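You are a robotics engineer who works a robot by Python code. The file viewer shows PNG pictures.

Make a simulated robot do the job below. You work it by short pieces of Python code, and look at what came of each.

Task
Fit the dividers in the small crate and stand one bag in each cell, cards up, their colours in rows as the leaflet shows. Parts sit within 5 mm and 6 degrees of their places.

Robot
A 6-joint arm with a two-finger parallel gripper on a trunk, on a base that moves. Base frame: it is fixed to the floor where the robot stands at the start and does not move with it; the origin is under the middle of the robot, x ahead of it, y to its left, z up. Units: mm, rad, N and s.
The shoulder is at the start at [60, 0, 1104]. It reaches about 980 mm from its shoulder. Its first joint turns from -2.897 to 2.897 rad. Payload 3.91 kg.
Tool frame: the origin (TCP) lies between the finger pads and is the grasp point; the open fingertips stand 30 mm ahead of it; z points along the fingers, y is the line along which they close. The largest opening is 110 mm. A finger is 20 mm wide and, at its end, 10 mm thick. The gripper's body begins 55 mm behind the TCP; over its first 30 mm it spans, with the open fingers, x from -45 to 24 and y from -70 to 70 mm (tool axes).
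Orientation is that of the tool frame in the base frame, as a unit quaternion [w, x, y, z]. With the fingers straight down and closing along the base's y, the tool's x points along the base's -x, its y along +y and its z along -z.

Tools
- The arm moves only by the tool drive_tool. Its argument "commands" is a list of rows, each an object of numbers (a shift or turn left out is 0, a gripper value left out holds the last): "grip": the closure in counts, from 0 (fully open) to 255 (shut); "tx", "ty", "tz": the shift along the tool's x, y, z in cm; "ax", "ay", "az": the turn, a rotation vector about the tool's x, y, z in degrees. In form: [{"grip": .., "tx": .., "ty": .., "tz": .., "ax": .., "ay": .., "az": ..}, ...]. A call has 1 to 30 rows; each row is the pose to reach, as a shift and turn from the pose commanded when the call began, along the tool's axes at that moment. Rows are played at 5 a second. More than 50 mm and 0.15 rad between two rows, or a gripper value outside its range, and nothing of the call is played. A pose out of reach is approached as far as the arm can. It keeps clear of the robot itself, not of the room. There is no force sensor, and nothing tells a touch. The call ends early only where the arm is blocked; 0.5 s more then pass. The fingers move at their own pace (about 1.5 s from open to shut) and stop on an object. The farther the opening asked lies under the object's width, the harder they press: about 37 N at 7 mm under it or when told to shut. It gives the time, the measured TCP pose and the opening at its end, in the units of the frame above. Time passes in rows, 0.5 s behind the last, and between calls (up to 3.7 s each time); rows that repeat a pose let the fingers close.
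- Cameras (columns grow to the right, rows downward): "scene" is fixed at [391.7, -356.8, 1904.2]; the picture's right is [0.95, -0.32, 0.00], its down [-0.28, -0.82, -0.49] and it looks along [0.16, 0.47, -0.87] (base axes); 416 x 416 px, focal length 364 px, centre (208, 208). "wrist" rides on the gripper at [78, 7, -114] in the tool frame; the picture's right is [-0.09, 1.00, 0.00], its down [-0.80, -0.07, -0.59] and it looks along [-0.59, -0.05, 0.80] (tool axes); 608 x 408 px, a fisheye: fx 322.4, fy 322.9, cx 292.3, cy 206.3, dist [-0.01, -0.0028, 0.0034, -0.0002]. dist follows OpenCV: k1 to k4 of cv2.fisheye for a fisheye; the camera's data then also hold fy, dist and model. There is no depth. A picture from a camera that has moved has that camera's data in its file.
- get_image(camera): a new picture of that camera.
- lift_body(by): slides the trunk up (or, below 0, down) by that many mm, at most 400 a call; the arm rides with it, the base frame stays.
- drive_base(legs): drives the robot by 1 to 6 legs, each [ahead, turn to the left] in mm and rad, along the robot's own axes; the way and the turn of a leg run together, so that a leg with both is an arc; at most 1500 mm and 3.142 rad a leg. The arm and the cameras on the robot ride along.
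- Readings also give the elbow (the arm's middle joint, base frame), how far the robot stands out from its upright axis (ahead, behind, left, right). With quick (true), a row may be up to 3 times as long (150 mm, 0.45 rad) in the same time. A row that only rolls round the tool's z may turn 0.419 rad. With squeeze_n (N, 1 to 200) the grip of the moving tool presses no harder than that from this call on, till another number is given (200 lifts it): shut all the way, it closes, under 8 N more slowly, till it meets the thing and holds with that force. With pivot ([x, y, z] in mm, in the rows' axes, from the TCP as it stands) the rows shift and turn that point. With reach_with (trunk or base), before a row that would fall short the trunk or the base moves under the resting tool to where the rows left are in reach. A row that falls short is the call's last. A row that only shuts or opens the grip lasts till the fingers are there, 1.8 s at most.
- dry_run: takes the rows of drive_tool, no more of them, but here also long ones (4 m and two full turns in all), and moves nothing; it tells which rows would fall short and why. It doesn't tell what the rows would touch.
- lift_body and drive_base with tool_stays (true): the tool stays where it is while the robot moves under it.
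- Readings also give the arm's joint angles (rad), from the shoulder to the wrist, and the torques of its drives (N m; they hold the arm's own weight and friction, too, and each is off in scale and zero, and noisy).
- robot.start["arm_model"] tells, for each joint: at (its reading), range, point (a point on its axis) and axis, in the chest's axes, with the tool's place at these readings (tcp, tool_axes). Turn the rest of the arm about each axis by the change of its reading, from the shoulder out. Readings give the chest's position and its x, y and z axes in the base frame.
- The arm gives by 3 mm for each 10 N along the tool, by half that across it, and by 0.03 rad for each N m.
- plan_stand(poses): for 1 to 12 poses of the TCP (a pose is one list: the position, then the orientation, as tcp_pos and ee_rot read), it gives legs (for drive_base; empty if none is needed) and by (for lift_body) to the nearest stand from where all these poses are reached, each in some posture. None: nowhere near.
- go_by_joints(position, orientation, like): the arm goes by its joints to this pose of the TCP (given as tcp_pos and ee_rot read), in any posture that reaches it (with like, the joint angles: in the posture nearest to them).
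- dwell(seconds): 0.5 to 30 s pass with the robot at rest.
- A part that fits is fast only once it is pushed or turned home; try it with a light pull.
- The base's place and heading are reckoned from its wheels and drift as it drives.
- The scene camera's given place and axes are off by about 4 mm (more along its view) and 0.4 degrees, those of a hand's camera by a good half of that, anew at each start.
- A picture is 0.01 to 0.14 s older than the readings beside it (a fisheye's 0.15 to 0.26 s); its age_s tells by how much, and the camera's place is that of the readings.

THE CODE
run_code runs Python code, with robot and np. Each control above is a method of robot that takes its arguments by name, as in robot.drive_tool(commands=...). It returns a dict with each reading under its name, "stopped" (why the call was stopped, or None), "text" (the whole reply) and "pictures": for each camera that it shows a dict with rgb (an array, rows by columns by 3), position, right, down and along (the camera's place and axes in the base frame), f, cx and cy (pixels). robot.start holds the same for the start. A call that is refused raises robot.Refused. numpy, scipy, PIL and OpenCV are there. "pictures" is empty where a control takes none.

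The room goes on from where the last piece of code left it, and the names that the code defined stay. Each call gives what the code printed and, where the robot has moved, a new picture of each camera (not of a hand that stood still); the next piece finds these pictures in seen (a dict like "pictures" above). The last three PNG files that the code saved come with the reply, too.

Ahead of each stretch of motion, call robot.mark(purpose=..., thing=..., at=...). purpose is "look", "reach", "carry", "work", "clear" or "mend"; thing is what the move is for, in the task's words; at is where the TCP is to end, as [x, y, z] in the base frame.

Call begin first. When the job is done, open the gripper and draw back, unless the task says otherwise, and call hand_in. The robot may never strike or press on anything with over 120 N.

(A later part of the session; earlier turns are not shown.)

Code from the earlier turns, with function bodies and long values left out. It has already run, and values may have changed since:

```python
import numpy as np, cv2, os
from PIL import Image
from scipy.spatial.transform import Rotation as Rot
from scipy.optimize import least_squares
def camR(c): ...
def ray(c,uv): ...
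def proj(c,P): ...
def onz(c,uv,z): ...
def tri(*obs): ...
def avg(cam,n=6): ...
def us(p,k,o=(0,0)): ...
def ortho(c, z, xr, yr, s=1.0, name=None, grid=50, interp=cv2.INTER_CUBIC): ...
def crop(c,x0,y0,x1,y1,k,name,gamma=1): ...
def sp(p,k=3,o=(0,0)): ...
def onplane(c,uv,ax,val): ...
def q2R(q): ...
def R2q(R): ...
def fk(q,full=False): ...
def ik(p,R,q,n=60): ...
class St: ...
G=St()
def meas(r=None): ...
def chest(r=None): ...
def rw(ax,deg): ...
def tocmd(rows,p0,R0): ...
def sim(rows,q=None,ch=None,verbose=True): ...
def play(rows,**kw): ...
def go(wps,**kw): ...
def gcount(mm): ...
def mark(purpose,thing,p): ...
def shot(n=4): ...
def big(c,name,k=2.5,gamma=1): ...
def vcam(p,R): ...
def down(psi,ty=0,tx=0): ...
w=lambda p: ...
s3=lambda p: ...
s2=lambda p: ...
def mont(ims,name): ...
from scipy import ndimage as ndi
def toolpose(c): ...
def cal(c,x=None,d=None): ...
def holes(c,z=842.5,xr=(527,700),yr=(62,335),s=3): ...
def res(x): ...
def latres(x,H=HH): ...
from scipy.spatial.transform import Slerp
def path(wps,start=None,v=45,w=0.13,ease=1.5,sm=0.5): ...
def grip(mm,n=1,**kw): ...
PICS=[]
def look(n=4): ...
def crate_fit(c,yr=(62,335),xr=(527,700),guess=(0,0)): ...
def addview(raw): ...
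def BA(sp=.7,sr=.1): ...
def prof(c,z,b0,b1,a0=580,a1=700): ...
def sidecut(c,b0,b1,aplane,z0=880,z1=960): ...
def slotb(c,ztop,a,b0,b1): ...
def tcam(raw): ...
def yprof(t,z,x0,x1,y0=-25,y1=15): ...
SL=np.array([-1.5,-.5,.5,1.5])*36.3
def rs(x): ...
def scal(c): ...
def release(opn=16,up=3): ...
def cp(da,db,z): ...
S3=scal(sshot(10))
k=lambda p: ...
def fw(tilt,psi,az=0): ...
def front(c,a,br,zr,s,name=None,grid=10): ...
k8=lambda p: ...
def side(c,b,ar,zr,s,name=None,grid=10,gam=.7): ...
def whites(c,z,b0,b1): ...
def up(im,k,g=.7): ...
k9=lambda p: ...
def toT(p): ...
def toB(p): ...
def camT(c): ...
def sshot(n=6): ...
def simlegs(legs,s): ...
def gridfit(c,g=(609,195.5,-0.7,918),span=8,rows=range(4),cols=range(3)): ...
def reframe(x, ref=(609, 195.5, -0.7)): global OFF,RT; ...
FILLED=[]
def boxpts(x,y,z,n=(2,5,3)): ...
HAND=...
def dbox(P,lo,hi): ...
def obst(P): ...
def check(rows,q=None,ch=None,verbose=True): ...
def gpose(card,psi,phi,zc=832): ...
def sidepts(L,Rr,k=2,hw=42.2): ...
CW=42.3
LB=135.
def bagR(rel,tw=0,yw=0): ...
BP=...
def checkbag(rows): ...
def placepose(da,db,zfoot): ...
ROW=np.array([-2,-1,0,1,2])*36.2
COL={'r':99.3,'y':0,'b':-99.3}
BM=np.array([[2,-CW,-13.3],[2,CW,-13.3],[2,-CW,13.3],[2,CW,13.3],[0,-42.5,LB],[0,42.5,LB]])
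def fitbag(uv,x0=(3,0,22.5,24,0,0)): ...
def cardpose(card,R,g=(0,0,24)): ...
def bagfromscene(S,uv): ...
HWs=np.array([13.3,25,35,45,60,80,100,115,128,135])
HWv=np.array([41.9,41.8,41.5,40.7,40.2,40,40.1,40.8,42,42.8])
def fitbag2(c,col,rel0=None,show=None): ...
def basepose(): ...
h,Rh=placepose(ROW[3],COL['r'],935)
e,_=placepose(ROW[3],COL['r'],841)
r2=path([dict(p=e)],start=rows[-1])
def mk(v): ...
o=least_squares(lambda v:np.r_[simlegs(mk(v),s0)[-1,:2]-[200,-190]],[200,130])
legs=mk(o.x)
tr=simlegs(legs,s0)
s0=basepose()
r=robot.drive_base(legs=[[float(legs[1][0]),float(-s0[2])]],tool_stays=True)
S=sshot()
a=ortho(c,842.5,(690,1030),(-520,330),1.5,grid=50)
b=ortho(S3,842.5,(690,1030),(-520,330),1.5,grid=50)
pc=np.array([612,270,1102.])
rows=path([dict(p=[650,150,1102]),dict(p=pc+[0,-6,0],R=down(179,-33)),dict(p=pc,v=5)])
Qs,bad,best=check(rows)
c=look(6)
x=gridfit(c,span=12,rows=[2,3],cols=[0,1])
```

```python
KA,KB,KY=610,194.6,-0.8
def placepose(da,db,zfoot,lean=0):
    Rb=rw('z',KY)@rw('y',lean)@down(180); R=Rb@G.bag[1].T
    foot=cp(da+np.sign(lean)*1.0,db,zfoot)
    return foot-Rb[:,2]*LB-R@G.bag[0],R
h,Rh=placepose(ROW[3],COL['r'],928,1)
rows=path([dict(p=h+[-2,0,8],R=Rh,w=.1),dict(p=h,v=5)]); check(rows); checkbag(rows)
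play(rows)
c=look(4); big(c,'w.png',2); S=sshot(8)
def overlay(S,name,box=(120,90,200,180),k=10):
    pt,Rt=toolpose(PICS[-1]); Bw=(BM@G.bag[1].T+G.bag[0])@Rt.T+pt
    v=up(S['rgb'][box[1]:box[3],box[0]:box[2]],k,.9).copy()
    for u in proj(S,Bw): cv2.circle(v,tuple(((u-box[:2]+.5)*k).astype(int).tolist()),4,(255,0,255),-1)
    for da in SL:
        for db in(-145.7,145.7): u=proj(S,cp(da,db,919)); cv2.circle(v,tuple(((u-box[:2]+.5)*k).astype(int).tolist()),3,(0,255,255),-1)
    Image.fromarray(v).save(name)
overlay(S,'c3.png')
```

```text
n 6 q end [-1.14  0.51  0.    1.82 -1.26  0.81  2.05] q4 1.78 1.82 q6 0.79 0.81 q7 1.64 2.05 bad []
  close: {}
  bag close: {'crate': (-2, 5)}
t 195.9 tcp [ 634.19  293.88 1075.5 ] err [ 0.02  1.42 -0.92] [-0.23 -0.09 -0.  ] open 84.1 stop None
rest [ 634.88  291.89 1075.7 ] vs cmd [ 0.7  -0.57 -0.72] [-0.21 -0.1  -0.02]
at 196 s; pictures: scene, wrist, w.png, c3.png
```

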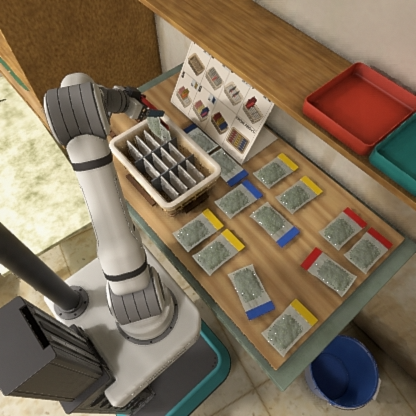

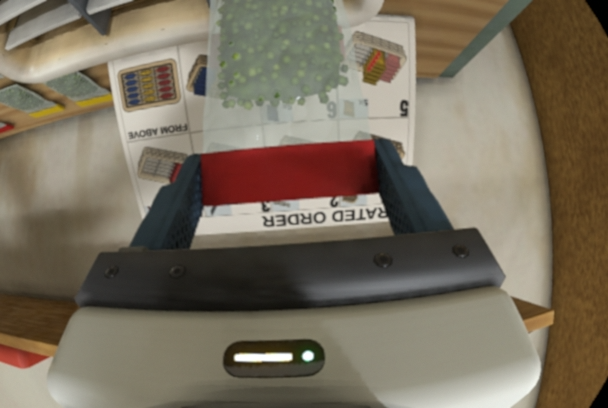

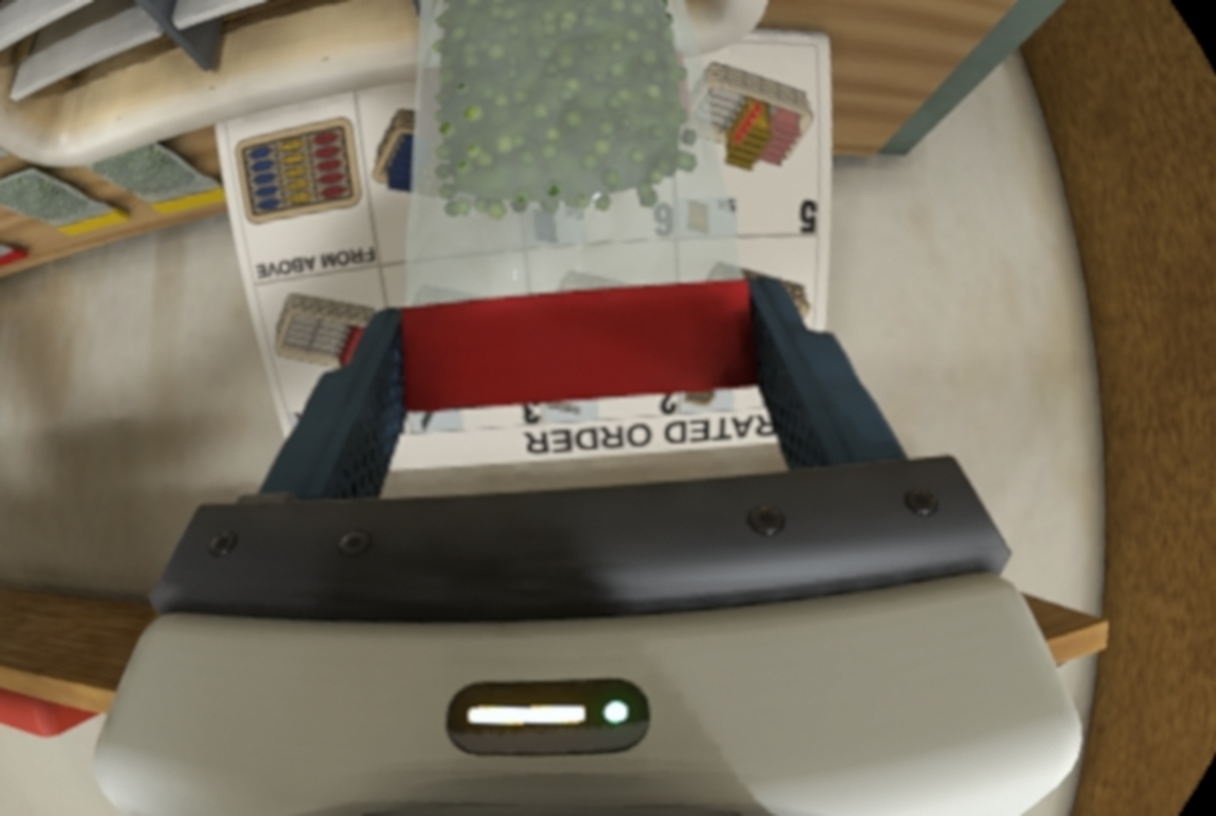

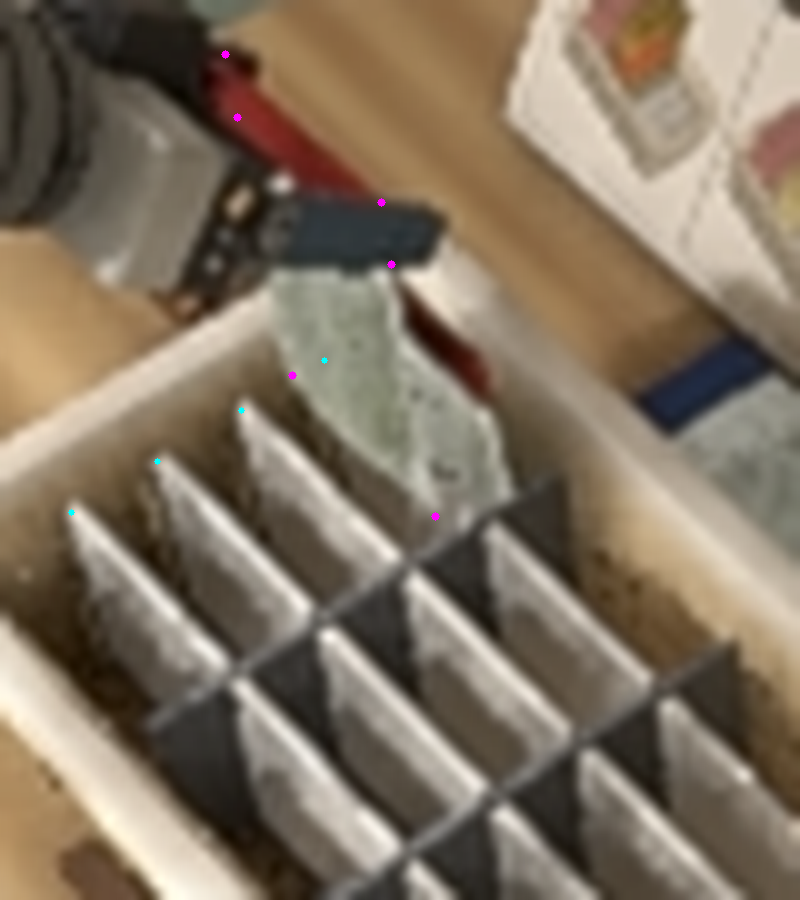

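```python
def insert(row,col,lean,thing,pre=[],zend=841):
    h,Rh=placepose(ROW[row],COL[col],925,lean); e,_=placepose(ROW[row],COL[col],zend,lean)
    mark('carry',thing,e)
    rows=path(pre+[dict(p=e+[0,0,55],R=Rh,v=14),dict(p=e+[0,0,8],v=20),dict(p=e,v=5)])
    Qs,bad,best=check(rows); assert not bad
    play(rows,squeeze_n=10); print(G.r['joint torques'])
def letgo(row,col,thing,op=90):
    mark('clear',thing,G.p+[-10,0,40])
    play([(G.p,G.R,gcount(op))]*2); FILLED.append((ROW[row],COL[col]))
insert(3,'r',1,'red bag 2')
assert meas()[0][2]-G.p[2]<3.5
letgo(3,'r','red bag 2')
def cmask(im,col):
    im=im.astype(np.float32); r_,g_,b_=im[...,0],im[...,1],im[...,2]; sm=im.sum(2)+1
    f={'r':(r_-g_)/sm/.33,'y':(g_-b_)/sm/.30,'b':(b_-np.maximum(r_,g_))/sm/.2}[col]
    return np.clip((f-{'r':.5,'y':.55,'b':.2}[col])/.4,0,1)
def scenecards(S):
    im=ortho(S,844,(440,1040),(-520,420),1,grid=0); out=[]
    for col in 'ryb':
        m=cmask(im,col)>.5; lab,n=ndi.label(m)
        for k in range(1,n+1):
            ii,jj=np.nonzero(lab==k)
            if len(ii)<1200: continue
            P=np.c_[1040-ii,420-jj].astype(float); ce=P.mean(0); u,s_,vt=np.linalg.svd(P-ce,full_matrices=False)
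            out.append((col,ce.round(1).tolist(),round(np.degrees(np.arctan2(vt[1,1],vt[1,0]))%180,1),len(ii)))
    return out
for o_ in scenecards(S): print(o_)
```

```text
n 8 q end [-1.14  0.66  0.    1.86 -1.44  0.77  2.3 ] q4 1.83 1.86 q6 0.77 0.81 q7 2.06 2.3 bad []
  close: {}
t 197.7 tcp [632.87 292.47 989.3 ] err [-1.3   0.01 -0.12] [-0.25 -0.2  -0.01] open 84.1 stop None
[-0.73, -19.64, -1.53, -3.61, -0.3, 0.05, -0.02]
t 198.7 tcp [634.92 292.73 987.9 ] err [ 0.74  0.26 -1.52] [-0.32 -0.29 -0.17] open 90.1 stop None
('r', [968.0, -362.7], np.float64(178.9), 2272)
('r', [967.9, -460.6], np.float64(0.5), 2271)
('r', [747.3, -363.1], np.float64(96.3), 2181)
('r', [605.7, 28.0], np.float64(89.6), 1879)
('y', [970.4, -60.9], np.float64(177.1), 2328)
('y', [957.4, -184.1], np.float64(177.7), 2142)
('y', [611.0, -56.7], np.float64(177.4), 2648)
('y', [610.1, -156.9], np.float64(179.9), 2495)
('y', [608.5, -460.0], np.float64(1.6), 2338)
('b', [782.0, 7.7], np.float64(89.9), 2170)
('b', [787.6, -58.6], np.float64(177.3), 2213)
('b', [748.1, -264.9], np.float64(90.0), 2229)
('b', [514.7, -373.5], np.float64(72.6), 2104)
at 199 s; pictures: scene, wrist
```

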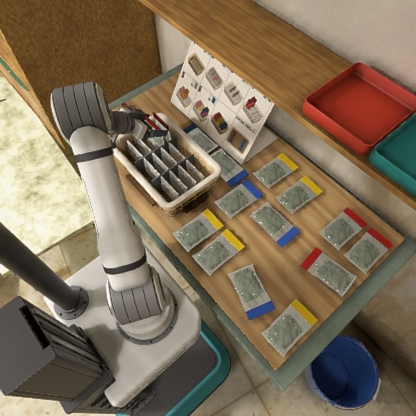

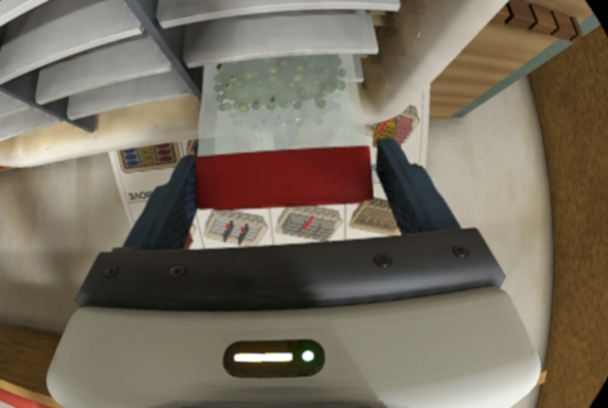

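```python
ZC=844.
def fitcard(c,col,ce,psi,span=60,show=None):
    """card centre and heading (card -> foot) from a wrist picture"""
    s=2.; xr=(ce[0]-130,ce[0]+130); yr=(ce[1]-130,ce[1]+130)
    im=ortho(c,ZC,xr,yr,s,grid=0); m=cmask(im,col)
    xs=np.arange(xr[1],xr[0],-1/s); ys=np.arange(yr[1],yr[0],-1/s); X,Y=np.meshgrid(xs,ys,indexing='ij'); uv=proj(c,np.stack([X,Y,0*X+ZC],-1))
    if col=='b':
        fi=im.astype(float); m=m*(fi[...,1]/(fi[...,2]+1)<0.62)
    m=ndi.gaussian_filter(m*(uv[...,1]<238),1)
    def smp(P): return ndi.map_coordinates(m,[(xr[1]-P[:,0])*s,(yr[1]-P[:,1])*s],order=1)
    u=np.linspace(-10,10,9); v=np.linspace(-38,38,21)
    def sc(x,d=1.2):
        R=rw('z',x[2])[:2,:2]; e=0; hw=42.3*x[3]; hl=13.3*x[3]
        for sg in(-1,1):
            e+=(smp(np.c_[u,0*u+sg*(hw-d)]@R.T+x[:2])-smp(np.c_[u,0*u+sg*(hw+d)]@R.T+x[:2])).mean()
            e+=(smp(np.c_[0*v+sg*(hl-d),v]@R.T+x[:2])-smp(np.c_[0*v+sg*(hl+d),v]@R.T+x[:2])).mean()
        return -e
    lab,n=ndi.label(m>.5); cs=[(np.hypot(X[lab==k].mean()-ce[0],Y[lab==k].mean()-ce[1]),X[lab==k].mean(),Y[lab==k].mean()) for k in range(1,n+1) if (lab==k).sum()>1100*s*s]
    _,a0,b0=min(cs)
    from scipy.optimize import minimize
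    x=np.array(min(((sc([a0+i,b0+j,psi+k,1],3),a0+i,b0+j,psi+k,1) for i in(-3,0,3) for j in(-3,0,3) for k in range(-12,13,3)))[1:],float)
    for d in(2.5,1.2): o=minimize(sc,x,args=(d,),method='Nelder-Mead',options=dict(initial_simplex=np.r_[[np.zeros(4)],np.diag([1,1,1,.01])]+x)); x=o.x
    print('card',x,round(o.fun,2),'moved',x[:2]-ce)
    if show:
        v_=im.copy(); R=rw('z',x[2])[:2,:2]
        for q in np.array([[i*13.3,j*42.3] for i in(-1,1) for j in(-1,1)])*x[3]@R.T+x[:2]: cv2.circle(v_,(int((yr[1]-q[1])*s),int((xr[1]-q[0])*s)),2,(255,0,255),-1)
        Image.fromarray(v_).save(show)
    return x,o.fun
def approach(col,ce,psi,phi,thing,via,op=90,back=36,minclear=8):
    p,R,_=gpose(ce,psi,phi); h=p-R[:,2]*back/np.cos(np.radians(phi))*0.8
    rows=path(via+[dict(p=h+[0,0,25],R=R,g=gcount(op)),dict(p=h+[0,0,4],v=20),dict(p=h,v=5)])
    Qs,bad,best=check(rows+path([dict(p=p)],start=rows[-1]))
    assert not bad and min(v[0] for v in best.values())>minclear
    mark('reach',thing,p); play(rows)
    c=look(4); G.job=(col,phi,thing); G.card=fitcard(c,col,ce,psi,show='card.png'); G.hov=c
    return c
approach('r',(747.3,-363.1),276.3,40,'red bag 3',[dict(p=G.p+[-12,0,45],v=18),dict(p=[640,100,1040],R=down(205,-25)),dict(p=[720,-230,960],R=down(255,22))]);
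```

```text
n 25 q end [ 0.06  0.8   0.    2.   -1.33  0.71 -0.53] q4 1.86 2.22 q6 0.3 0.81 q7 -0.85 2.28 bad [(6, np.float64(0.0), [], np.float64(0.52)), (7, np.float64(0.0), [], np.float64(0.62))]
  close: {}
Traceback (most recent call last):
  File "code83", line 38, in <module>
    approach('r',(747.3,-363.1),276.3,40,'red bag 3',[dict(p=G.p+[-12,0,45],v=18),dict(p=[640,100,1040],R=down(205,-25)),dict(p=[720,-230,960],R=down(255,22))]);
    ~~~~~~~~^^^^^^^^^^^^^^^^^^^^^^^^^^^^^^^^^^^^^^^^^^^^^^^^^^^^^^^^^^^^^^^^^^^^^^^^^^^^^^^^^^^^^^^^^^^^^^^^^^^^^^^^^^^^^^^^^^^^^^^^^^^^^^^^^^^^^^^^^^^^^^^^^^^^
  File "code83", line 34, in approach
    assert not bad and min(v[0] for v in best.values())>minclear
           ^^^^^^^^^^^^^^^^^^^^^^^^^^^^^^^^^^^^^^^^^^^^^^^^^^^^^
AssertionError
at 199 s; pictures: none, as the robot has not moved
```

```python
def expand(wps,start=None,q=None):
    p0,R0,g0=start or (G.p,G.R,G.grip); q=np.array(G.r['joint angles'] if q is None else q,float); cp_,cR=chest(); out=[]
    def solve(p,R,q): return ik(cR.T@(p-cp_),cR.T@R,q)[0]
    q=solve(p0,R0,q)
    for wp in wps:
        p=np.array(wp.get('p',p0),float); R=wp.get('R',R0); g=wp.get('g',g0)
        sl=Slerp([0,1],Rot.from_matrix([R0,R])); q1=q.copy()
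        if wp.get('j'):
            best=None
            for s5 in(-1.2,0,1.2):
              for s7 in(-1.5,0,1.5):
                qq,e=ik(cR.T@(p-cp_),cR.T@R,np.array([-np.arctan2(*(cR.T@(p-cp_)-[60,0,0])[[1,0]]),.6,0,1.7,s5,1.,s7]))
                qq[[4,6]]=(qq[[4,6]]+np.pi)%(2*np.pi)-np.pi
                if e<1 and qq[5]>0 and qq[3]>0 and abs(qq[1])<1.6 and (best is None or np.abs(qq-q).sum()<np.abs(best-q).sum()): best=qq
            q1=best; N=12
            for k in range(1,N+1):
                qq=q+(q1-q)*k/N; pp,RR=fk(qq); d=dict(wp); d.update(p=cR@pp+cp_,R=cR@RR,g=g0+(g-g0)*k/N,n=np.abs(q1-q).max()/N/.28)
                if k==N: d.update(p=p,R=R)
                out.append(d)
        else:
            for k in range(1,7): q1=solve(p0+(p-p0)*k/6,sl([k/6]).as_matrix()[0],q1)
            d=dict(wp); d['n']=max(wp.get('n',0),np.abs(q1-q).max()/.25); out.append(d)
        p0,R0,g0,q=p,R,g,q1
    return out
def approach(col,ce,psi,phi,thing,via,op=90,back=36,minclear=8,run=True,top=25):
    p,R,_=gpose(ce,psi,phi); h=p-R[:,2]*back/np.cos(np.radians(phi))*0.8
    rows=path(expand(via+[dict(p=h+[0,0,top],R=R,g=gcount(op),j=1),dict(p=h+[0,0,4],v=20),dict(p=h,v=5)]))
    Qs,bad,best=check(rows+path([dict(p=p)],start=rows[-1]))
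    tipc=min(min(d.min() for k,d in obst(np.array([[x_,y_,z_] for x_ in(-10,10) for y_ in(-55,55) for z_ in(30,-10)])@R_.T+p_).items()) for p_,R_,_ in rows[3:]); print('  tips',round(tipc),'zmax',max(r_[0][2] for r_ in rows).round())
    assert not bad and min(v[0] for v in best.values())>minclear and tipc>4
    if not run: return rows
    mark('reach',thing,p); play(rows)
    c=look(4); G.job=(col,phi,thing); G.card=fitcard(c,col,ce,psi,show='card.png'); G.hov=c
    return c
approach('r',(747.3,-363.1),276.3,40,'red bag 3',[dict(p=G.p+[-12,0,45],v=18)]);
```

```text
n 26 q end [ 0.06  0.8   0.    2.   -1.33  0.71 -0.53] q4 1.86 2.03 q6 0.71 0.79 q7 -0.63 2.28 bad []
  close: {'hand-crate': (22, 13), 'hand-cards': (12, 6)}
  tips 0 zmax 1030.0
Traceback (most recent call last):
  File "code84", line 36, in <module>
    approach('r',(747.3,-363.1),276.3,40,'red bag 3',[dict(p=G.p+[-12,0,45],v=18)]);
    ~~~~~~~~^^^^^^^^^^^^^^^^^^^^^^^^^^^^^^^^^^^^^^^^^^^^^^^^^^^^^^^^^^^^^^^^^^^^^^^
  File "code84", line 31, in approach
    assert not bad and min(v[0] for v in best.values())>minclear and tipc>4
           ^^^^^^^^^^^^^^^^^^^^^^^^^^^^^^^^^^^^^^^^^^^^^^^^^^^^^^^^^^^^^^^^
AssertionError
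at 199 s; pictures: none, as the robot has not moved
```

```python
import inspect
print(HAND.shape, HAND.min(0),HAND.max(0))
```

```text
(123, 3) [ -45.  -70. -149.] [110.  70. -55.]
at 199 s; pictures: none, as the robot has not moved
```

```python
S=sshot(3)
Image.fromarray(cv2.resize(S['rgb'].astype(np.uint8),None,fx=3,fy=3,interpolation=cv2.INTER_CUBIC)).save('s.png')
```

```text
at 199 s; pictures: s.png
```

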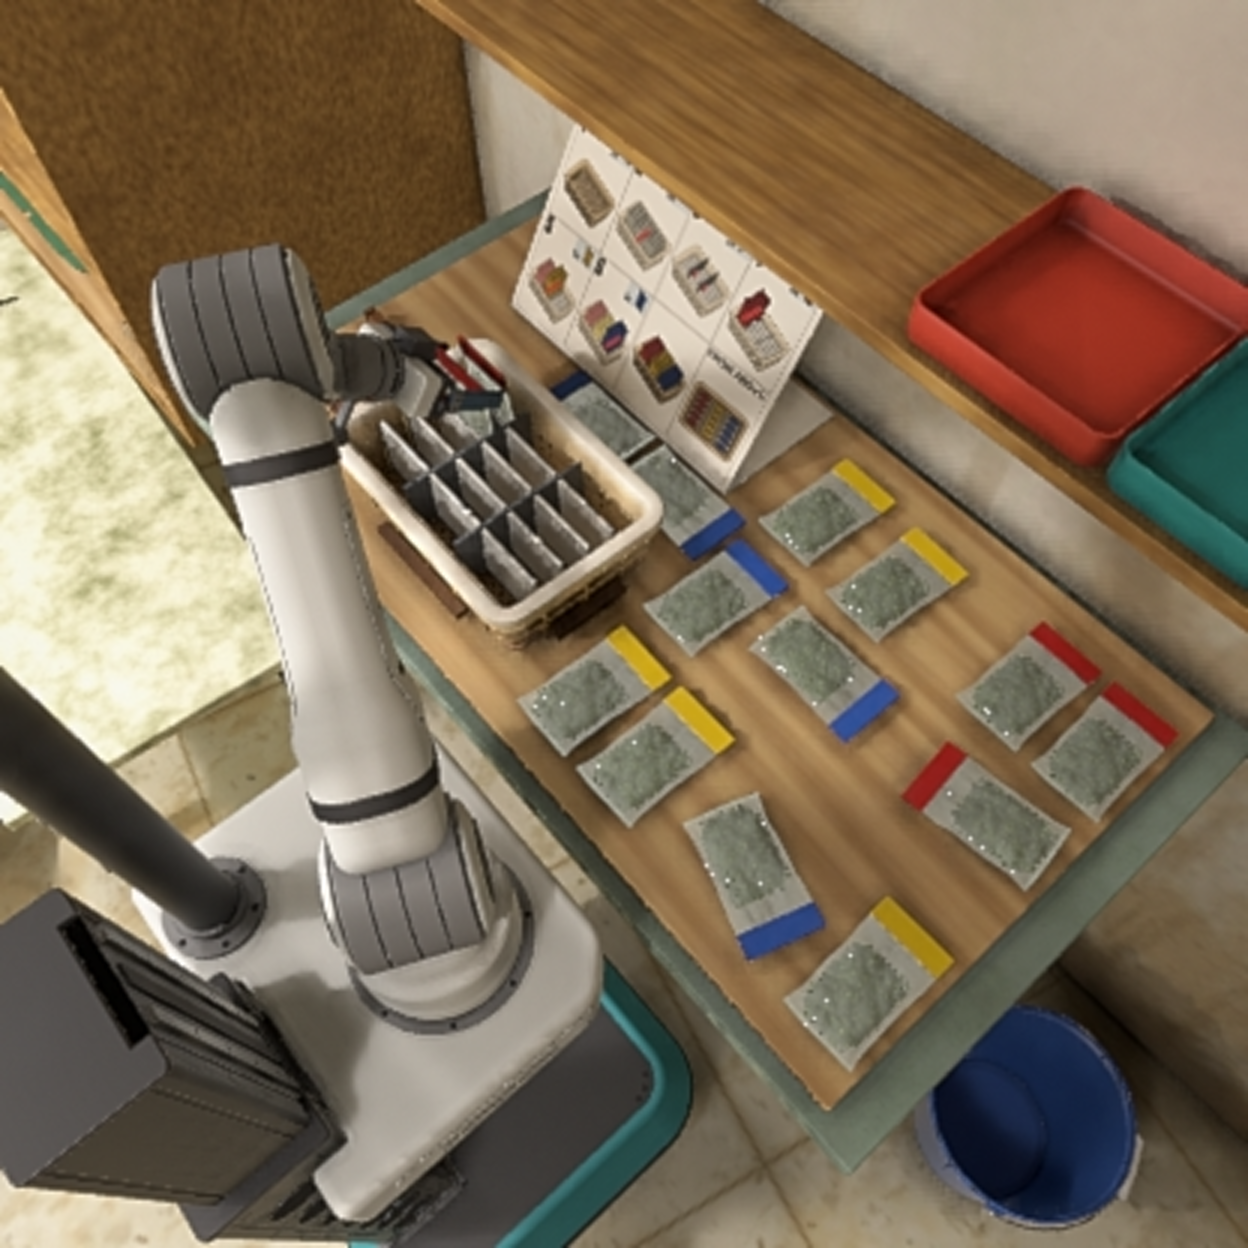

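```python
print(scenecards(S))
via=[dict(p=G.p+[-14,0,42],v=25),dict(p=G.p+[-25,-40,70],R=down(185,-42))]
rows=approach('r',(747.3,-363.1),276.3,40,'red bag',via,run=False)
for r_ in rows: print(r_[0].round(), r_[1][:,2].round(2))
```

```text
[('r', [968.0, -362.4], np.float64(179.0), 2209), ('r', [967.9, -460.7], np.float64(0.6), 2281), ('r', [747.4, -363.1], np.float64(96.3), 2171), ('r', [602.6, 28.5], np.float64(89.8), 1558), ('y', [970.5, -61.0], np.float64(177.2), 2326), ('y', [957.4, -183.7], np.float64(177.7), 2136), ('y', [610.9, -57.0], np.float64(177.6), 2664), ('y', [610.0, -156.9], np.float64(180.0), 2475), ('y', [608.4, -459.9], np.float64(1.7), 2333), ('b', [782.1, 7.8], np.float64(90.1), 2175), ('b', [787.6, -58.6], np.float64(177.4), 2224), ('b', [748.1, -264.9], np.float64(90.0), 2226), ('b', [514.8, -373.5], np.float64(72.5), 2106)]
n 25 q end [ 0.06  0.8   0.    2.   -1.33  0.71 -0.53] q4 1.86 2.03 q6 0.68 0.79 q7 -0.63 2.27 bad []
  close: {}
  tips 10 zmax 1055.0
[ 630.  292. 1001.] [ 0.77  0.03 -0.64]
[ 622.  291. 1024.] [ 0.77  0.03 -0.64]
[ 614.  270. 1047.] [ 0.71  0.05 -0.7 ]
[ 622.  240. 1055.] [ 0.66  0.03 -0.75]
[ 648.  213. 1046.] [ 0.66 -0.03 -0.75]
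[ 672.  184. 1037.] [ 0.65 -0.09 -0.75]
[ 694.  153. 1028.] [ 0.64 -0.14 -0.76]
[ 714.  121. 1019.] [ 0.62 -0.2  -0.76]
[ 731.   88. 1010.] [ 0.59 -0.25 -0.76]
[ 746.   54. 1002.] [ 0.57 -0.3  -0.77]
[758.  19. 993.] [ 0.53 -0.35 -0.77]
[768. -17. 985.] [ 0.5  -0.4  -0.77]
[775. -53. 976.] [ 0.46 -0.44 -0.77]
[779. -90. 968.] [ 0.42 -0.48 -0.77]
[ 781. -126.  960.] [ 0.37 -0.52 -0.77]
[ 780. -163.  951.] [ 0.32 -0.55 -0.77]
[ 776. -199.  943.] [ 0.27 -0.58 -0.77]
[ 770. -234.  935.] [ 0.22 -0.6  -0.77]
[ 762. -269.  928.] [ 0.16 -0.62 -0.77]
[ 750. -302.  920.] [ 0.11 -0.63 -0.77]
[ 743. -323.  908.] [ 0.07 -0.64 -0.77]
[ 743. -323.  893.] [ 0.07 -0.64 -0.77]
[ 743. -323.  890.] [ 0.07 -0.64 -0.77]
at 199 s; pictures: none, as the robot has not moved
```

```python
c=approach('r',(747.3,-363.1),276.3,40,'red bag',via)
big(c,'w.png',2)
```

```text
n 25 q end [ 0.06  0.8   0.    2.   -1.33  0.71 -0.53] q4 1.86 2.03 q6 0.68 0.79 q7 -0.63 2.27 bad []
  close: {}
  tips 10 zmax 1055.0
t 203.8 tcp [ 742.21 -324.45  890.4 ] err [-0.7  -1.14  0.19] [-0.25 -0.03 -0.08] open 90.1 stop None
rest [ 742.22 -324.96  892.39] vs cmd [-0.69 -1.65  2.18] [-0.29 -0.   -0.05]
card [ 745.31 -362.48  276.35    1.01] -3.83 moved [-1.99  0.62]
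at 204 s; pictures: scene, wrist, card.png, w.png
```

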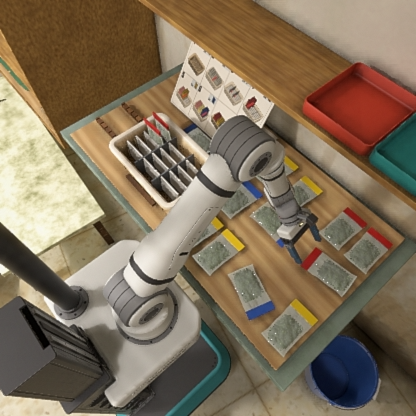

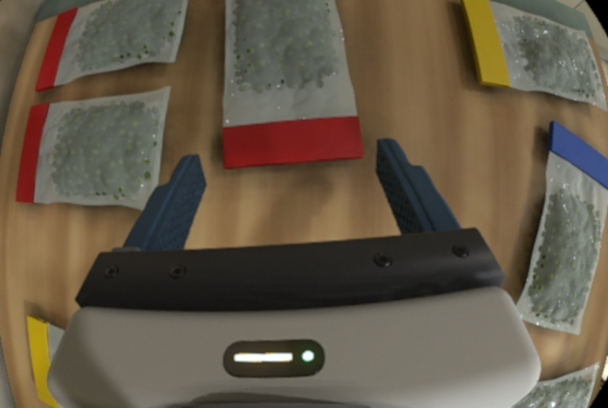

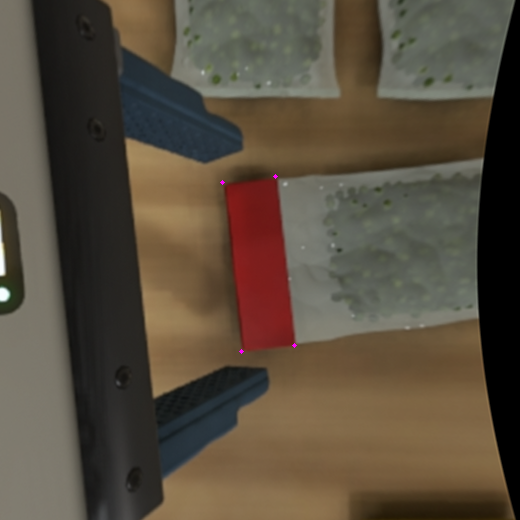

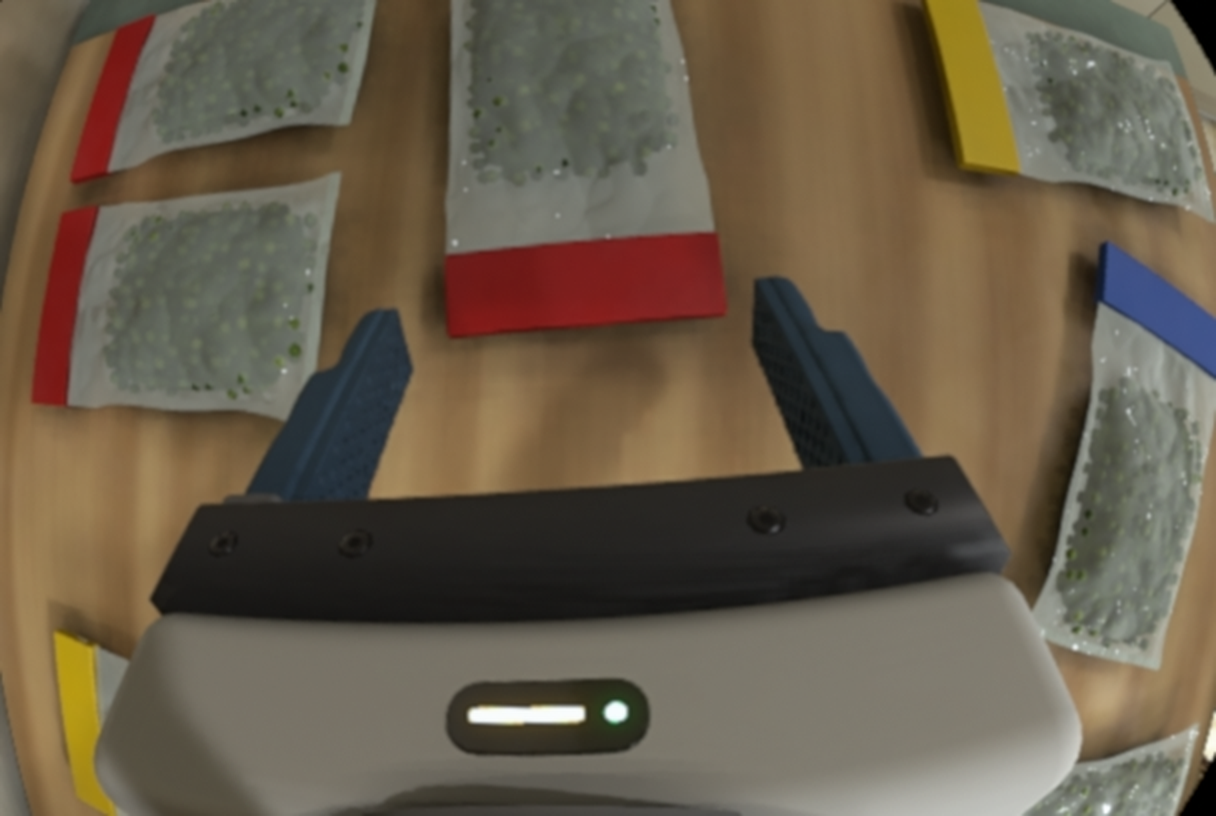

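```python
def pick(alpha=24,sq=3,phi2=None,dside=0):
    col,phi,thing=G.job; x=G.card[0]; pt,Rt=toolpose(PICS[-1])
    card=x[:2]+(G.p-pt)[:2]; psi=x[2]; d=np.array([np.cos(np.radians(psi)),np.sin(np.radians(psi)),0])
    p,R,s=gpose(card,psi,phi); p=p+R[:,1]*dside
    rows=path([dict(p=p+(G.p-p)*np.array([.22,.22,.3])-R[:,1]*((G.p-p)@R[:,1])*.22,R=R,v=20),dict(p=p,v=7)])
    Qs,bad,best=check(rows); assert not bad
    mark('reach',thing,p); play(rows)
    r=grip(0,squeeze_n=sq); assert 80<r['opening']<87
    c0=np.r_[card,842.5]; wps=[]
    for al in np.linspace(0,alpha,5)[1:]:
        R2=R if phi2 is None else down(psi,phi+(phi2-phi)*al/alpha)
        wps.append(dict(p=c0+d*LB*(1-np.cos(np.radians(al)))+[0,0,LB*np.sin(np.radians(al))]-R2[:,2]*s,R=R2,v=15))
    wps[-1]['v']=8
    rows=path(wps); Qs,bad,best=check(rows); assert not bad
    mark('carry',thing,wps[-1]['p']); play(rows)
    c=look(4); xb=fitbag2(c,col,show='bag.png'); G.bag=(xb[:3],bagR(*xb[3:])); G.xb=xb
    return c
c=pick(24)
```

```text
n 4 q end [ 0.06  0.8   0.    2.   -1.34  0.71 -0.52] q4 2.0 2.02 q6 0.71 0.73 q7 -0.57 -0.52 bad []
  close: {}
t 205.0 tcp [ 744.49 -345.62  861.9 ] err [ 0.26 -0.57  0.49] [-0.25 -0.03 -0.13] open 90.1 stop None
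t 206.6 tcp [ 743.47 -347.37  861.3 ] err [-0.77 -2.31 -0.11] [-0.25 -0.03 -0.13] open 84.2 stop None
n 6 q end [ 0.08  0.68  0.    2.02 -1.24  0.73 -0.68] q4 2.0 2.02 q6 0.71 0.73 q7 -0.68 -0.54 bad []
  close: {}
t 208.3 tcp [ 743.16 -357.8   917.  ] err [-2.36 -1.15  0.68] [-0.25 -0.03 -0.13] open 84.3 stop None
rest [ 745.78 -356.71  917.66] vs cmd [ 0.25 -0.05  1.34] [-0.22  0.09 -0.17]
bag [ 1.28 -0.01 24.41 19.37  1.02 -0.01] -3.51
at 208 s; pictures: scene, wrist, bag.png
```

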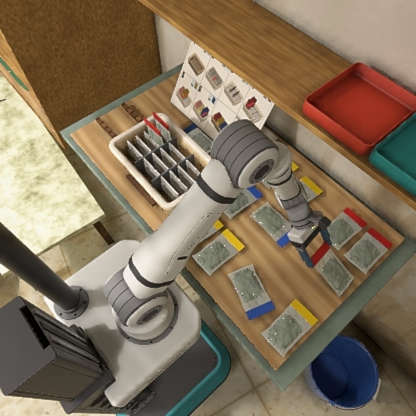

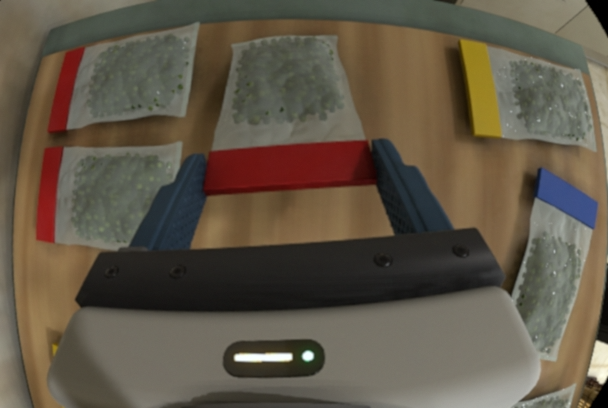

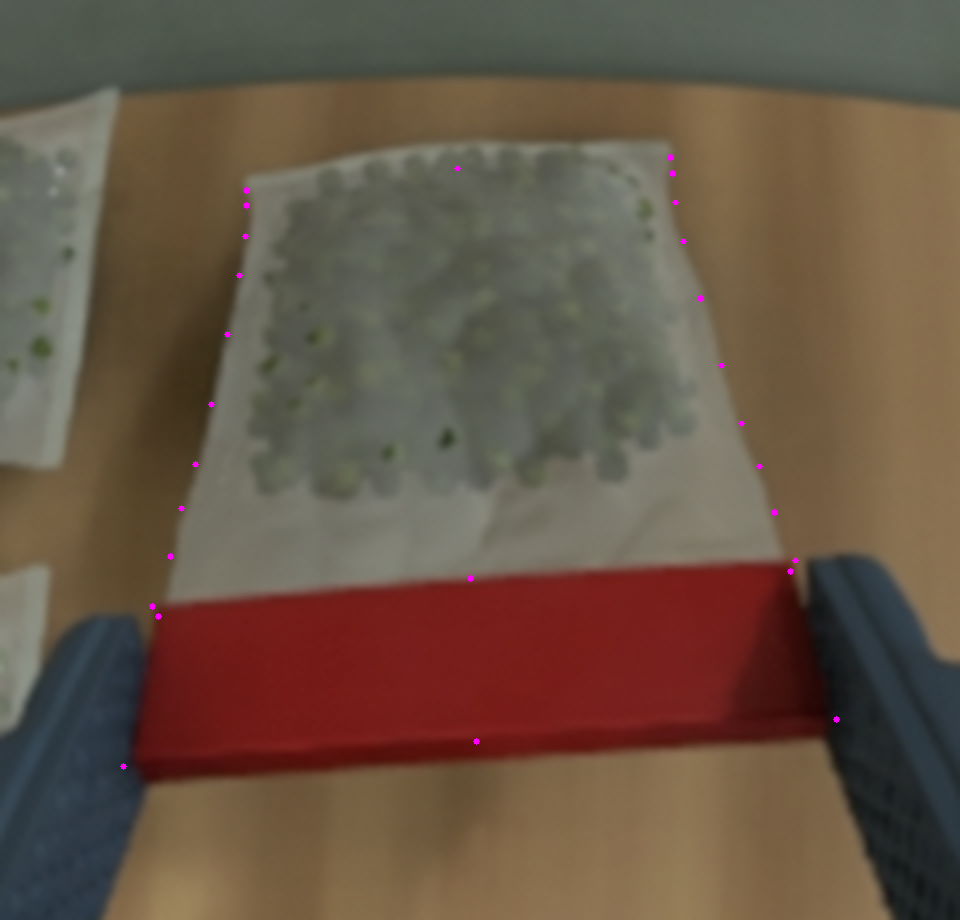

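```python
print(HWs,HWv,CW,LB)
src=inspect.getsource(fitbag2).replace("uv=P(x,np.c_[0*ys,ys*1.1,0*ys+LB]); ok=uv[:,1]>2",
"""yf=np.array([-39,-36,-33,-30,30,33,36,39.]); uv=P(x,np.c_[0*yf,yf,0*yf+LB])
        if uv[:,1].min()>3:
            d=np.sqrt(sum((smp(chroma[...,k],uv+[0,1.3])-smp(chroma[...,k],uv-[0,1.3]))**2 for k in range(3)))
            e+=np.clip(d/.3,0,1).mean()*.6""")
exec(src.replace('def fitbag2','def fitbag3')); FB3=src
xb=fitbag3(c,'r',show='bag.png'); G.bag=(xb[:3],bagR(*xb[3:]))
def carryrows(row,col,lean,via,zh=945):
    h,Rh=placepose(ROW[row],COL[col],zh,lean)
    return path(expand(via+[dict(p=h+[0,0,45],R=Rh,j=1),dict(p=h+[0,0,4],v=22),dict(p=h,v=5)]))
via=[dict(p=G.p+[0,10,70],v=35)]
rows=carryrows(2,'r',1,via); check(rows); checkbag(rows)
for r_ in rows: print(r_[0].round(), r_[1][:,2].round(2), ((BP@G.bag[1].T+G.bag[0])@r_[1].T+r_[0])[:,2].min().round())
```

```text
[ 13.3  25.   35.   45.   60.   80.  100.  115.  128.  135. ] [41.9 41.8 41.5 40.7 40.2 40.  40.1 40.8 42.  42.8] 42.3 135.0
bag [-0.   -0.15 26.65 21.35  1.02 -0.01] -4.09
n 23 q end [-1.05  0.46  0.    1.62 -0.39  0.91  1.26] q4 1.56 2.02 q6 0.74 1.0 q7 -0.82 1.26 bad []
  close: {'hand-shelf': (2, 11), 'wrist-shelf': (-4, 7), 'fore-shelf': (-4, 7)}
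  bag close: {'crate': (7, 14), 'cards': (3, 17)}
[ 746. -354.  933.] [ 0.07 -0.64 -0.77] 847.0
[ 746. -349.  967.] [ 0.07 -0.64 -0.77] 881.0
[ 752. -333.  989.] [ 0.09 -0.63 -0.77] 901.0
[ 766. -299.  998.] [ 0.12 -0.62 -0.78] 903.0
[ 778. -264. 1006.] [ 0.16 -0.6  -0.78] 904.0
[ 788. -226. 1015.] [ 0.19 -0.58 -0.79] 905.0
[ 795. -188. 1024.] [ 0.22 -0.55 -0.8 ] 905.0
[ 798. -148. 1032.] [ 0.25 -0.52 -0.81] 906.0
[ 799. -107. 1042.] [ 0.28 -0.49 -0.83] 907.0
[ 796.  -65. 1051.] [ 0.31 -0.45 -0.84] 909.0
[ 790.  -23. 1061.] [ 0.33 -0.41 -0.85] 912.0
[ 780.   19. 1070.] [ 0.35 -0.37 -0.86] 916.0
[ 767.   60. 1080.] [ 0.36 -0.32 -0.87] 921.0
[ 751.   99. 1090.] [ 0.38 -0.28 -0.88] 928.0
[ 732.  137. 1100.] [ 0.38 -0.23 -0.9 ] 936.0
[ 710.  174. 1110.] [ 0.38 -0.18 -0.91] 945.0
[ 685.  209. 1121.] [ 0.38 -0.13 -0.92] 955.0
[ 658.  241. 1131.] [ 0.37 -0.08 -0.92] 967.0
[ 629.  272. 1142.] [ 0.36 -0.04 -0.93] 980.0
[ 607.  293. 1143.] [ 0.35 -0.   -0.94] 983.0
[ 605.  294. 1123.] [ 0.35  0.   -0.94] 963.0
[ 605.  294. 1108.] [ 0.35  0.   -0.94] 948.0
[ 605.  294. 1105.] [ 0.35  0.   -0.94] 945.0
at 208 s; pictures: bag.png
```

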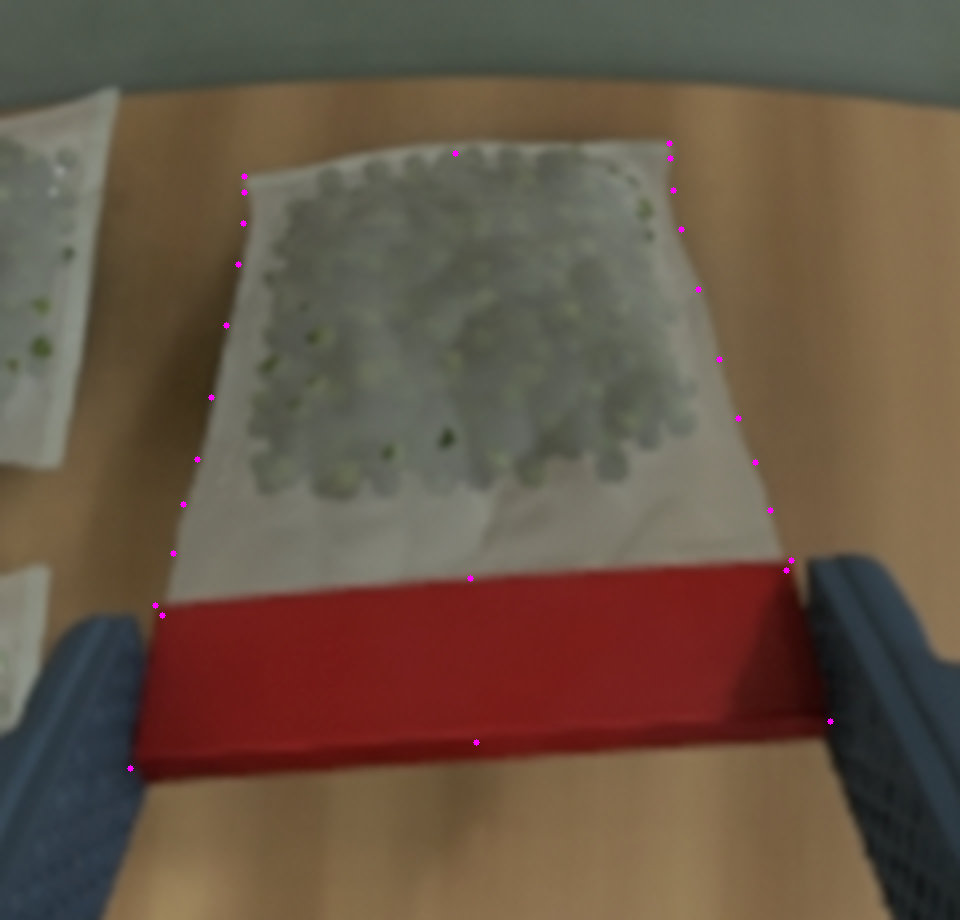

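```python
def carryrows(row,col,lean,via,zh=936,side=110,da=-10):
    h,Rh=placepose(ROW[row],COL[col],zh,lean)
    return path(expand(via+[dict(p=h+[da,-side,32],R=Rh),dict(p=h+[-1,-4,18],v=36),dict(p=h+[0,0,3],v=14),dict(p=h,v=5)]))
via=[dict(p=G.p+[-15,15,60],v=35)]
rows=carryrows(2,'r',1,via); check(rows); checkbag(rows)
for r_ in rows: print(r_[0].round(), r_[1][:,2].round(2), ((BP@G.bag[1].T+G.bag[0])@r_[1].T+r_[0])[:,2].min().round())
```

```text
n 23 q end [-1.05  0.47  0.    1.63 -0.4   0.89  1.27] q4 1.63 2.1 q6 0.74 0.92 q7 -0.78 1.27 bad []
  close: {}
  bag close: {'crate': (-1, 13)}
[ 742. -353.  932.] [ 0.07 -0.64 -0.77] 846.0
[ 734. -345.  963.] [ 0.07 -0.64 -0.77] 877.0
[ 725. -321.  982.] [ 0.06 -0.62 -0.79] 891.0
[ 716. -286.  992.] [ 0.04 -0.57 -0.82] 891.0
[ 707. -252. 1002.] [ 0.03 -0.53 -0.85] 892.0
[ 699. -217. 1012.] [ 0.02 -0.48 -0.88] 893.0
[ 690. -183. 1022.] [ 0.02 -0.43 -0.9 ] 895.0
[ 681. -148. 1032.] [ 0.03 -0.38 -0.92] 897.0
[ 672. -114. 1042.] [ 0.04 -0.33 -0.94] 900.0
[ 663.  -79. 1052.] [ 0.06 -0.28 -0.96] 904.0
[ 654.  -45. 1062.] [ 0.08 -0.23 -0.97] 909.0
[ 645.  -10. 1072.] [ 0.11 -0.19 -0.98] 915.0
[ 636.   24. 1082.] [ 0.15 -0.15 -0.98] 921.0
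[ 628.   59. 1092.] [ 0.19 -0.1  -0.98] 929.0
[ 619.   93. 1102.] [ 0.23 -0.07 -0.97] 938.0
[ 610.  128. 1112.] [ 0.27 -0.04 -0.96] 949.0
[ 601.  162. 1122.] [ 0.32 -0.01 -0.95] 960.0
[ 597.  197. 1126.] [ 0.35  0.   -0.94] 966.0
[ 599.  231. 1122.] [ 0.35  0.   -0.94] 962.0
[ 602.  266. 1117.] [ 0.35  0.   -0.94] 957.0
[ 605.  290. 1110.] [ 0.35  0.   -0.94] 950.0
[ 605.  294. 1099.] [ 0.35  0.   -0.94] 939.0
[ 605.  294. 1096.] [ 0.35  0.   -0.94] 936.0
at 208 s; pictures: none, as the robot has not moved
```

```python
def footpos(p,R): return p+R@(G.bag[0]+G.bag[1][:,2]*LB)
def fromfoot(f,R): return f-R@(G.bag[0]+G.bag[1][:,2]*LB)
def carryrows(row,col,lean,via,zh=936,da=-6,fr=.85,mid=None):
    h,Rh=placepose(ROW[row],COL[col],zh,lean); fh=footpos(h,Rh)
    p0=via[-1]['p']; R0=via[-1].get('R',G.R); f0=footpos(p0,R0)
    F=[f0,np.array(mid if mid is not None else [fh[0]+da+(f0[0]-fh[0])*.15,min(-35,fh[1]-110),958]),fh+[da*.5,-45,22],fh+[0,-3,16]]
    L=np.r_[0,np.cumsum(np.linalg.norm(np.diff(F,axis=0),axis=1))]; sl=Slerp([0,1],Rot.from_matrix([R0,Rh])); wps=[]
    Lr=L[2]*fr if fr<=1 else L[2]
    for l in sorted(set(np.r_[np.linspace(0,L[1],5)[1:],np.linspace(L[1],L[2],3)[1:],L[3]].tolist())):
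        R=sl([min(1,l/Lr)]).as_matrix()[0]; wps.append(dict(p=fromfoot(np.array([np.interp(l,L,np.array(F)[:,i]) for i in range(3)]),R),R=R))
    wps[-1]['v']=32
    return path(expand(via+wps+[dict(p=h+[0,0,3],R=Rh,v=14),dict(p=h,v=5)]))
def showrows(rows):
    for r_ in rows: print(r_[0].round(), r_[1][:,2].round(2), footpos(*r_[:2]).round())
via=[dict(p=G.p+[-15,15,45],v=35)]
rows=carryrows(2,'r',1,via); check(rows); checkbag(rows); showrows(rows)
```

```text
n 23 q end [-1.05  0.47  0.    1.63 -0.4   0.89  1.27] q4 1.63 2.07 q6 0.74 0.92 q7 -0.76 1.27 bad []
  close: {}
  bag close: {'crate': (6, 22)}
[ 741. -352.  931.] [ 0.07 -0.64 -0.77] [ 756. -486.  846.]
[ 731. -338.  959.] [ 0.07 -0.63 -0.77] [ 745. -472.  873.]
[ 728. -306.  976.] [ 0.05 -0.6  -0.8 ] [ 734. -437.  884.]
[ 725. -271.  991.] [ 0.03 -0.56 -0.83] [ 723. -396.  891.]
[ 721. -237. 1006.] [ 0.03 -0.51 -0.86] [ 713. -356.  899.]
[ 715. -205. 1020.] [ 0.02 -0.46 -0.89] [ 701. -316.  906.]
[ 709. -173. 1035.] [ 0.03 -0.41 -0.91] [ 691. -276.  913.]
[ 702. -142. 1049.] [ 0.03 -0.36 -0.93] [ 680. -236.  921.]
[ 692. -113. 1062.] [ 0.05 -0.31 -0.95] [ 669. -196.  928.]
[ 683.  -83. 1076.] [ 0.07 -0.26 -0.96] [ 658. -156.  935.]
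[ 671.  -53. 1088.] [ 0.1  -0.21 -0.97] [ 647. -116.  943.]
[ 658.  -24. 1100.] [ 0.13 -0.17 -0.98] [636. -76. 950.]
[ 646.    5. 1110.] [ 0.17 -0.12 -0.98] [627. -35. 957.]
[ 637.   37. 1114.] [ 0.21 -0.09 -0.97] [623.   7. 957.]
[ 628.   69. 1115.] [ 0.25 -0.05 -0.97] [620.  49. 957.]
[ 620.  101. 1117.] [ 0.29 -0.02 -0.96] [618.  91. 957.]
[ 614.  140. 1118.] [ 0.32 -0.01 -0.95] [616. 134. 958.]
[ 609.  183. 1118.] [ 0.33 -0.01 -0.94] [613. 180. 958.]
[ 605.  226. 1118.] [ 0.34 -0.   -0.94] [611. 225. 958.]
[ 604.  264. 1116.] [ 0.35  0.   -0.94] [610. 264. 956.]
[ 605.  289. 1110.] [ 0.35  0.   -0.94] [612. 289. 950.]
[ 605.  294. 1099.] [ 0.35  0.   -0.94] [612. 294. 939.]
[ 605.  294. 1096.] [ 0.35  0.   -0.94] [612. 294. 936.]
at 208 s; pictures: none, as the robot has not moved
```

```python
def carry(row,col,lean,via,run=True,minclear=8,**kw):
    rows=carryrows(row,col,lean,via,**kw); Qs,bad,best=check(rows); bb=checkbag(rows[1:-3])
    assert not bad and min(v[0] for v in best.values())>minclear and min(v[0] for k,v in bb.items() if k!='table')>5
    if not run: return rows
    mark('carry',G.job[2],placepose(ROW[row],COL[col],841,lean)[0]); play(rows,squeeze_n=11)
    c=look(4); xb=fitbag3(c,col,rel0=G.xb[3],show='bag.png'); G.xb2=xb; G.cell=(row,col,lean)
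    return c
G.xb=xb
c=carry(2,'r',1,via); big(c,'w.png',2)
```

```text
n 23 q end [-1.05  0.47  0.    1.63 -0.4   0.89  1.27] q4 1.63 2.07 q6 0.74 0.92 q7 -0.76 1.27 bad []
  close: {}
  bag close: {}
t 213.2 tcp [ 605.37  293.48 1095.5 ] err [-0.1  -0.48 -0.46] [-0.3  -0.01 -0.21] open 83.9 stop None
rest [ 605.04  294.17 1095.61] vs cmd [-0.43  0.22 -0.35] [-0.31 -0.01 -0.24]
bag [ 0.44 -0.31 25.85 15.93  0.12 -0.58] -3.12
at 213 s; pictures: scene, wrist, bag.png, w.png
```

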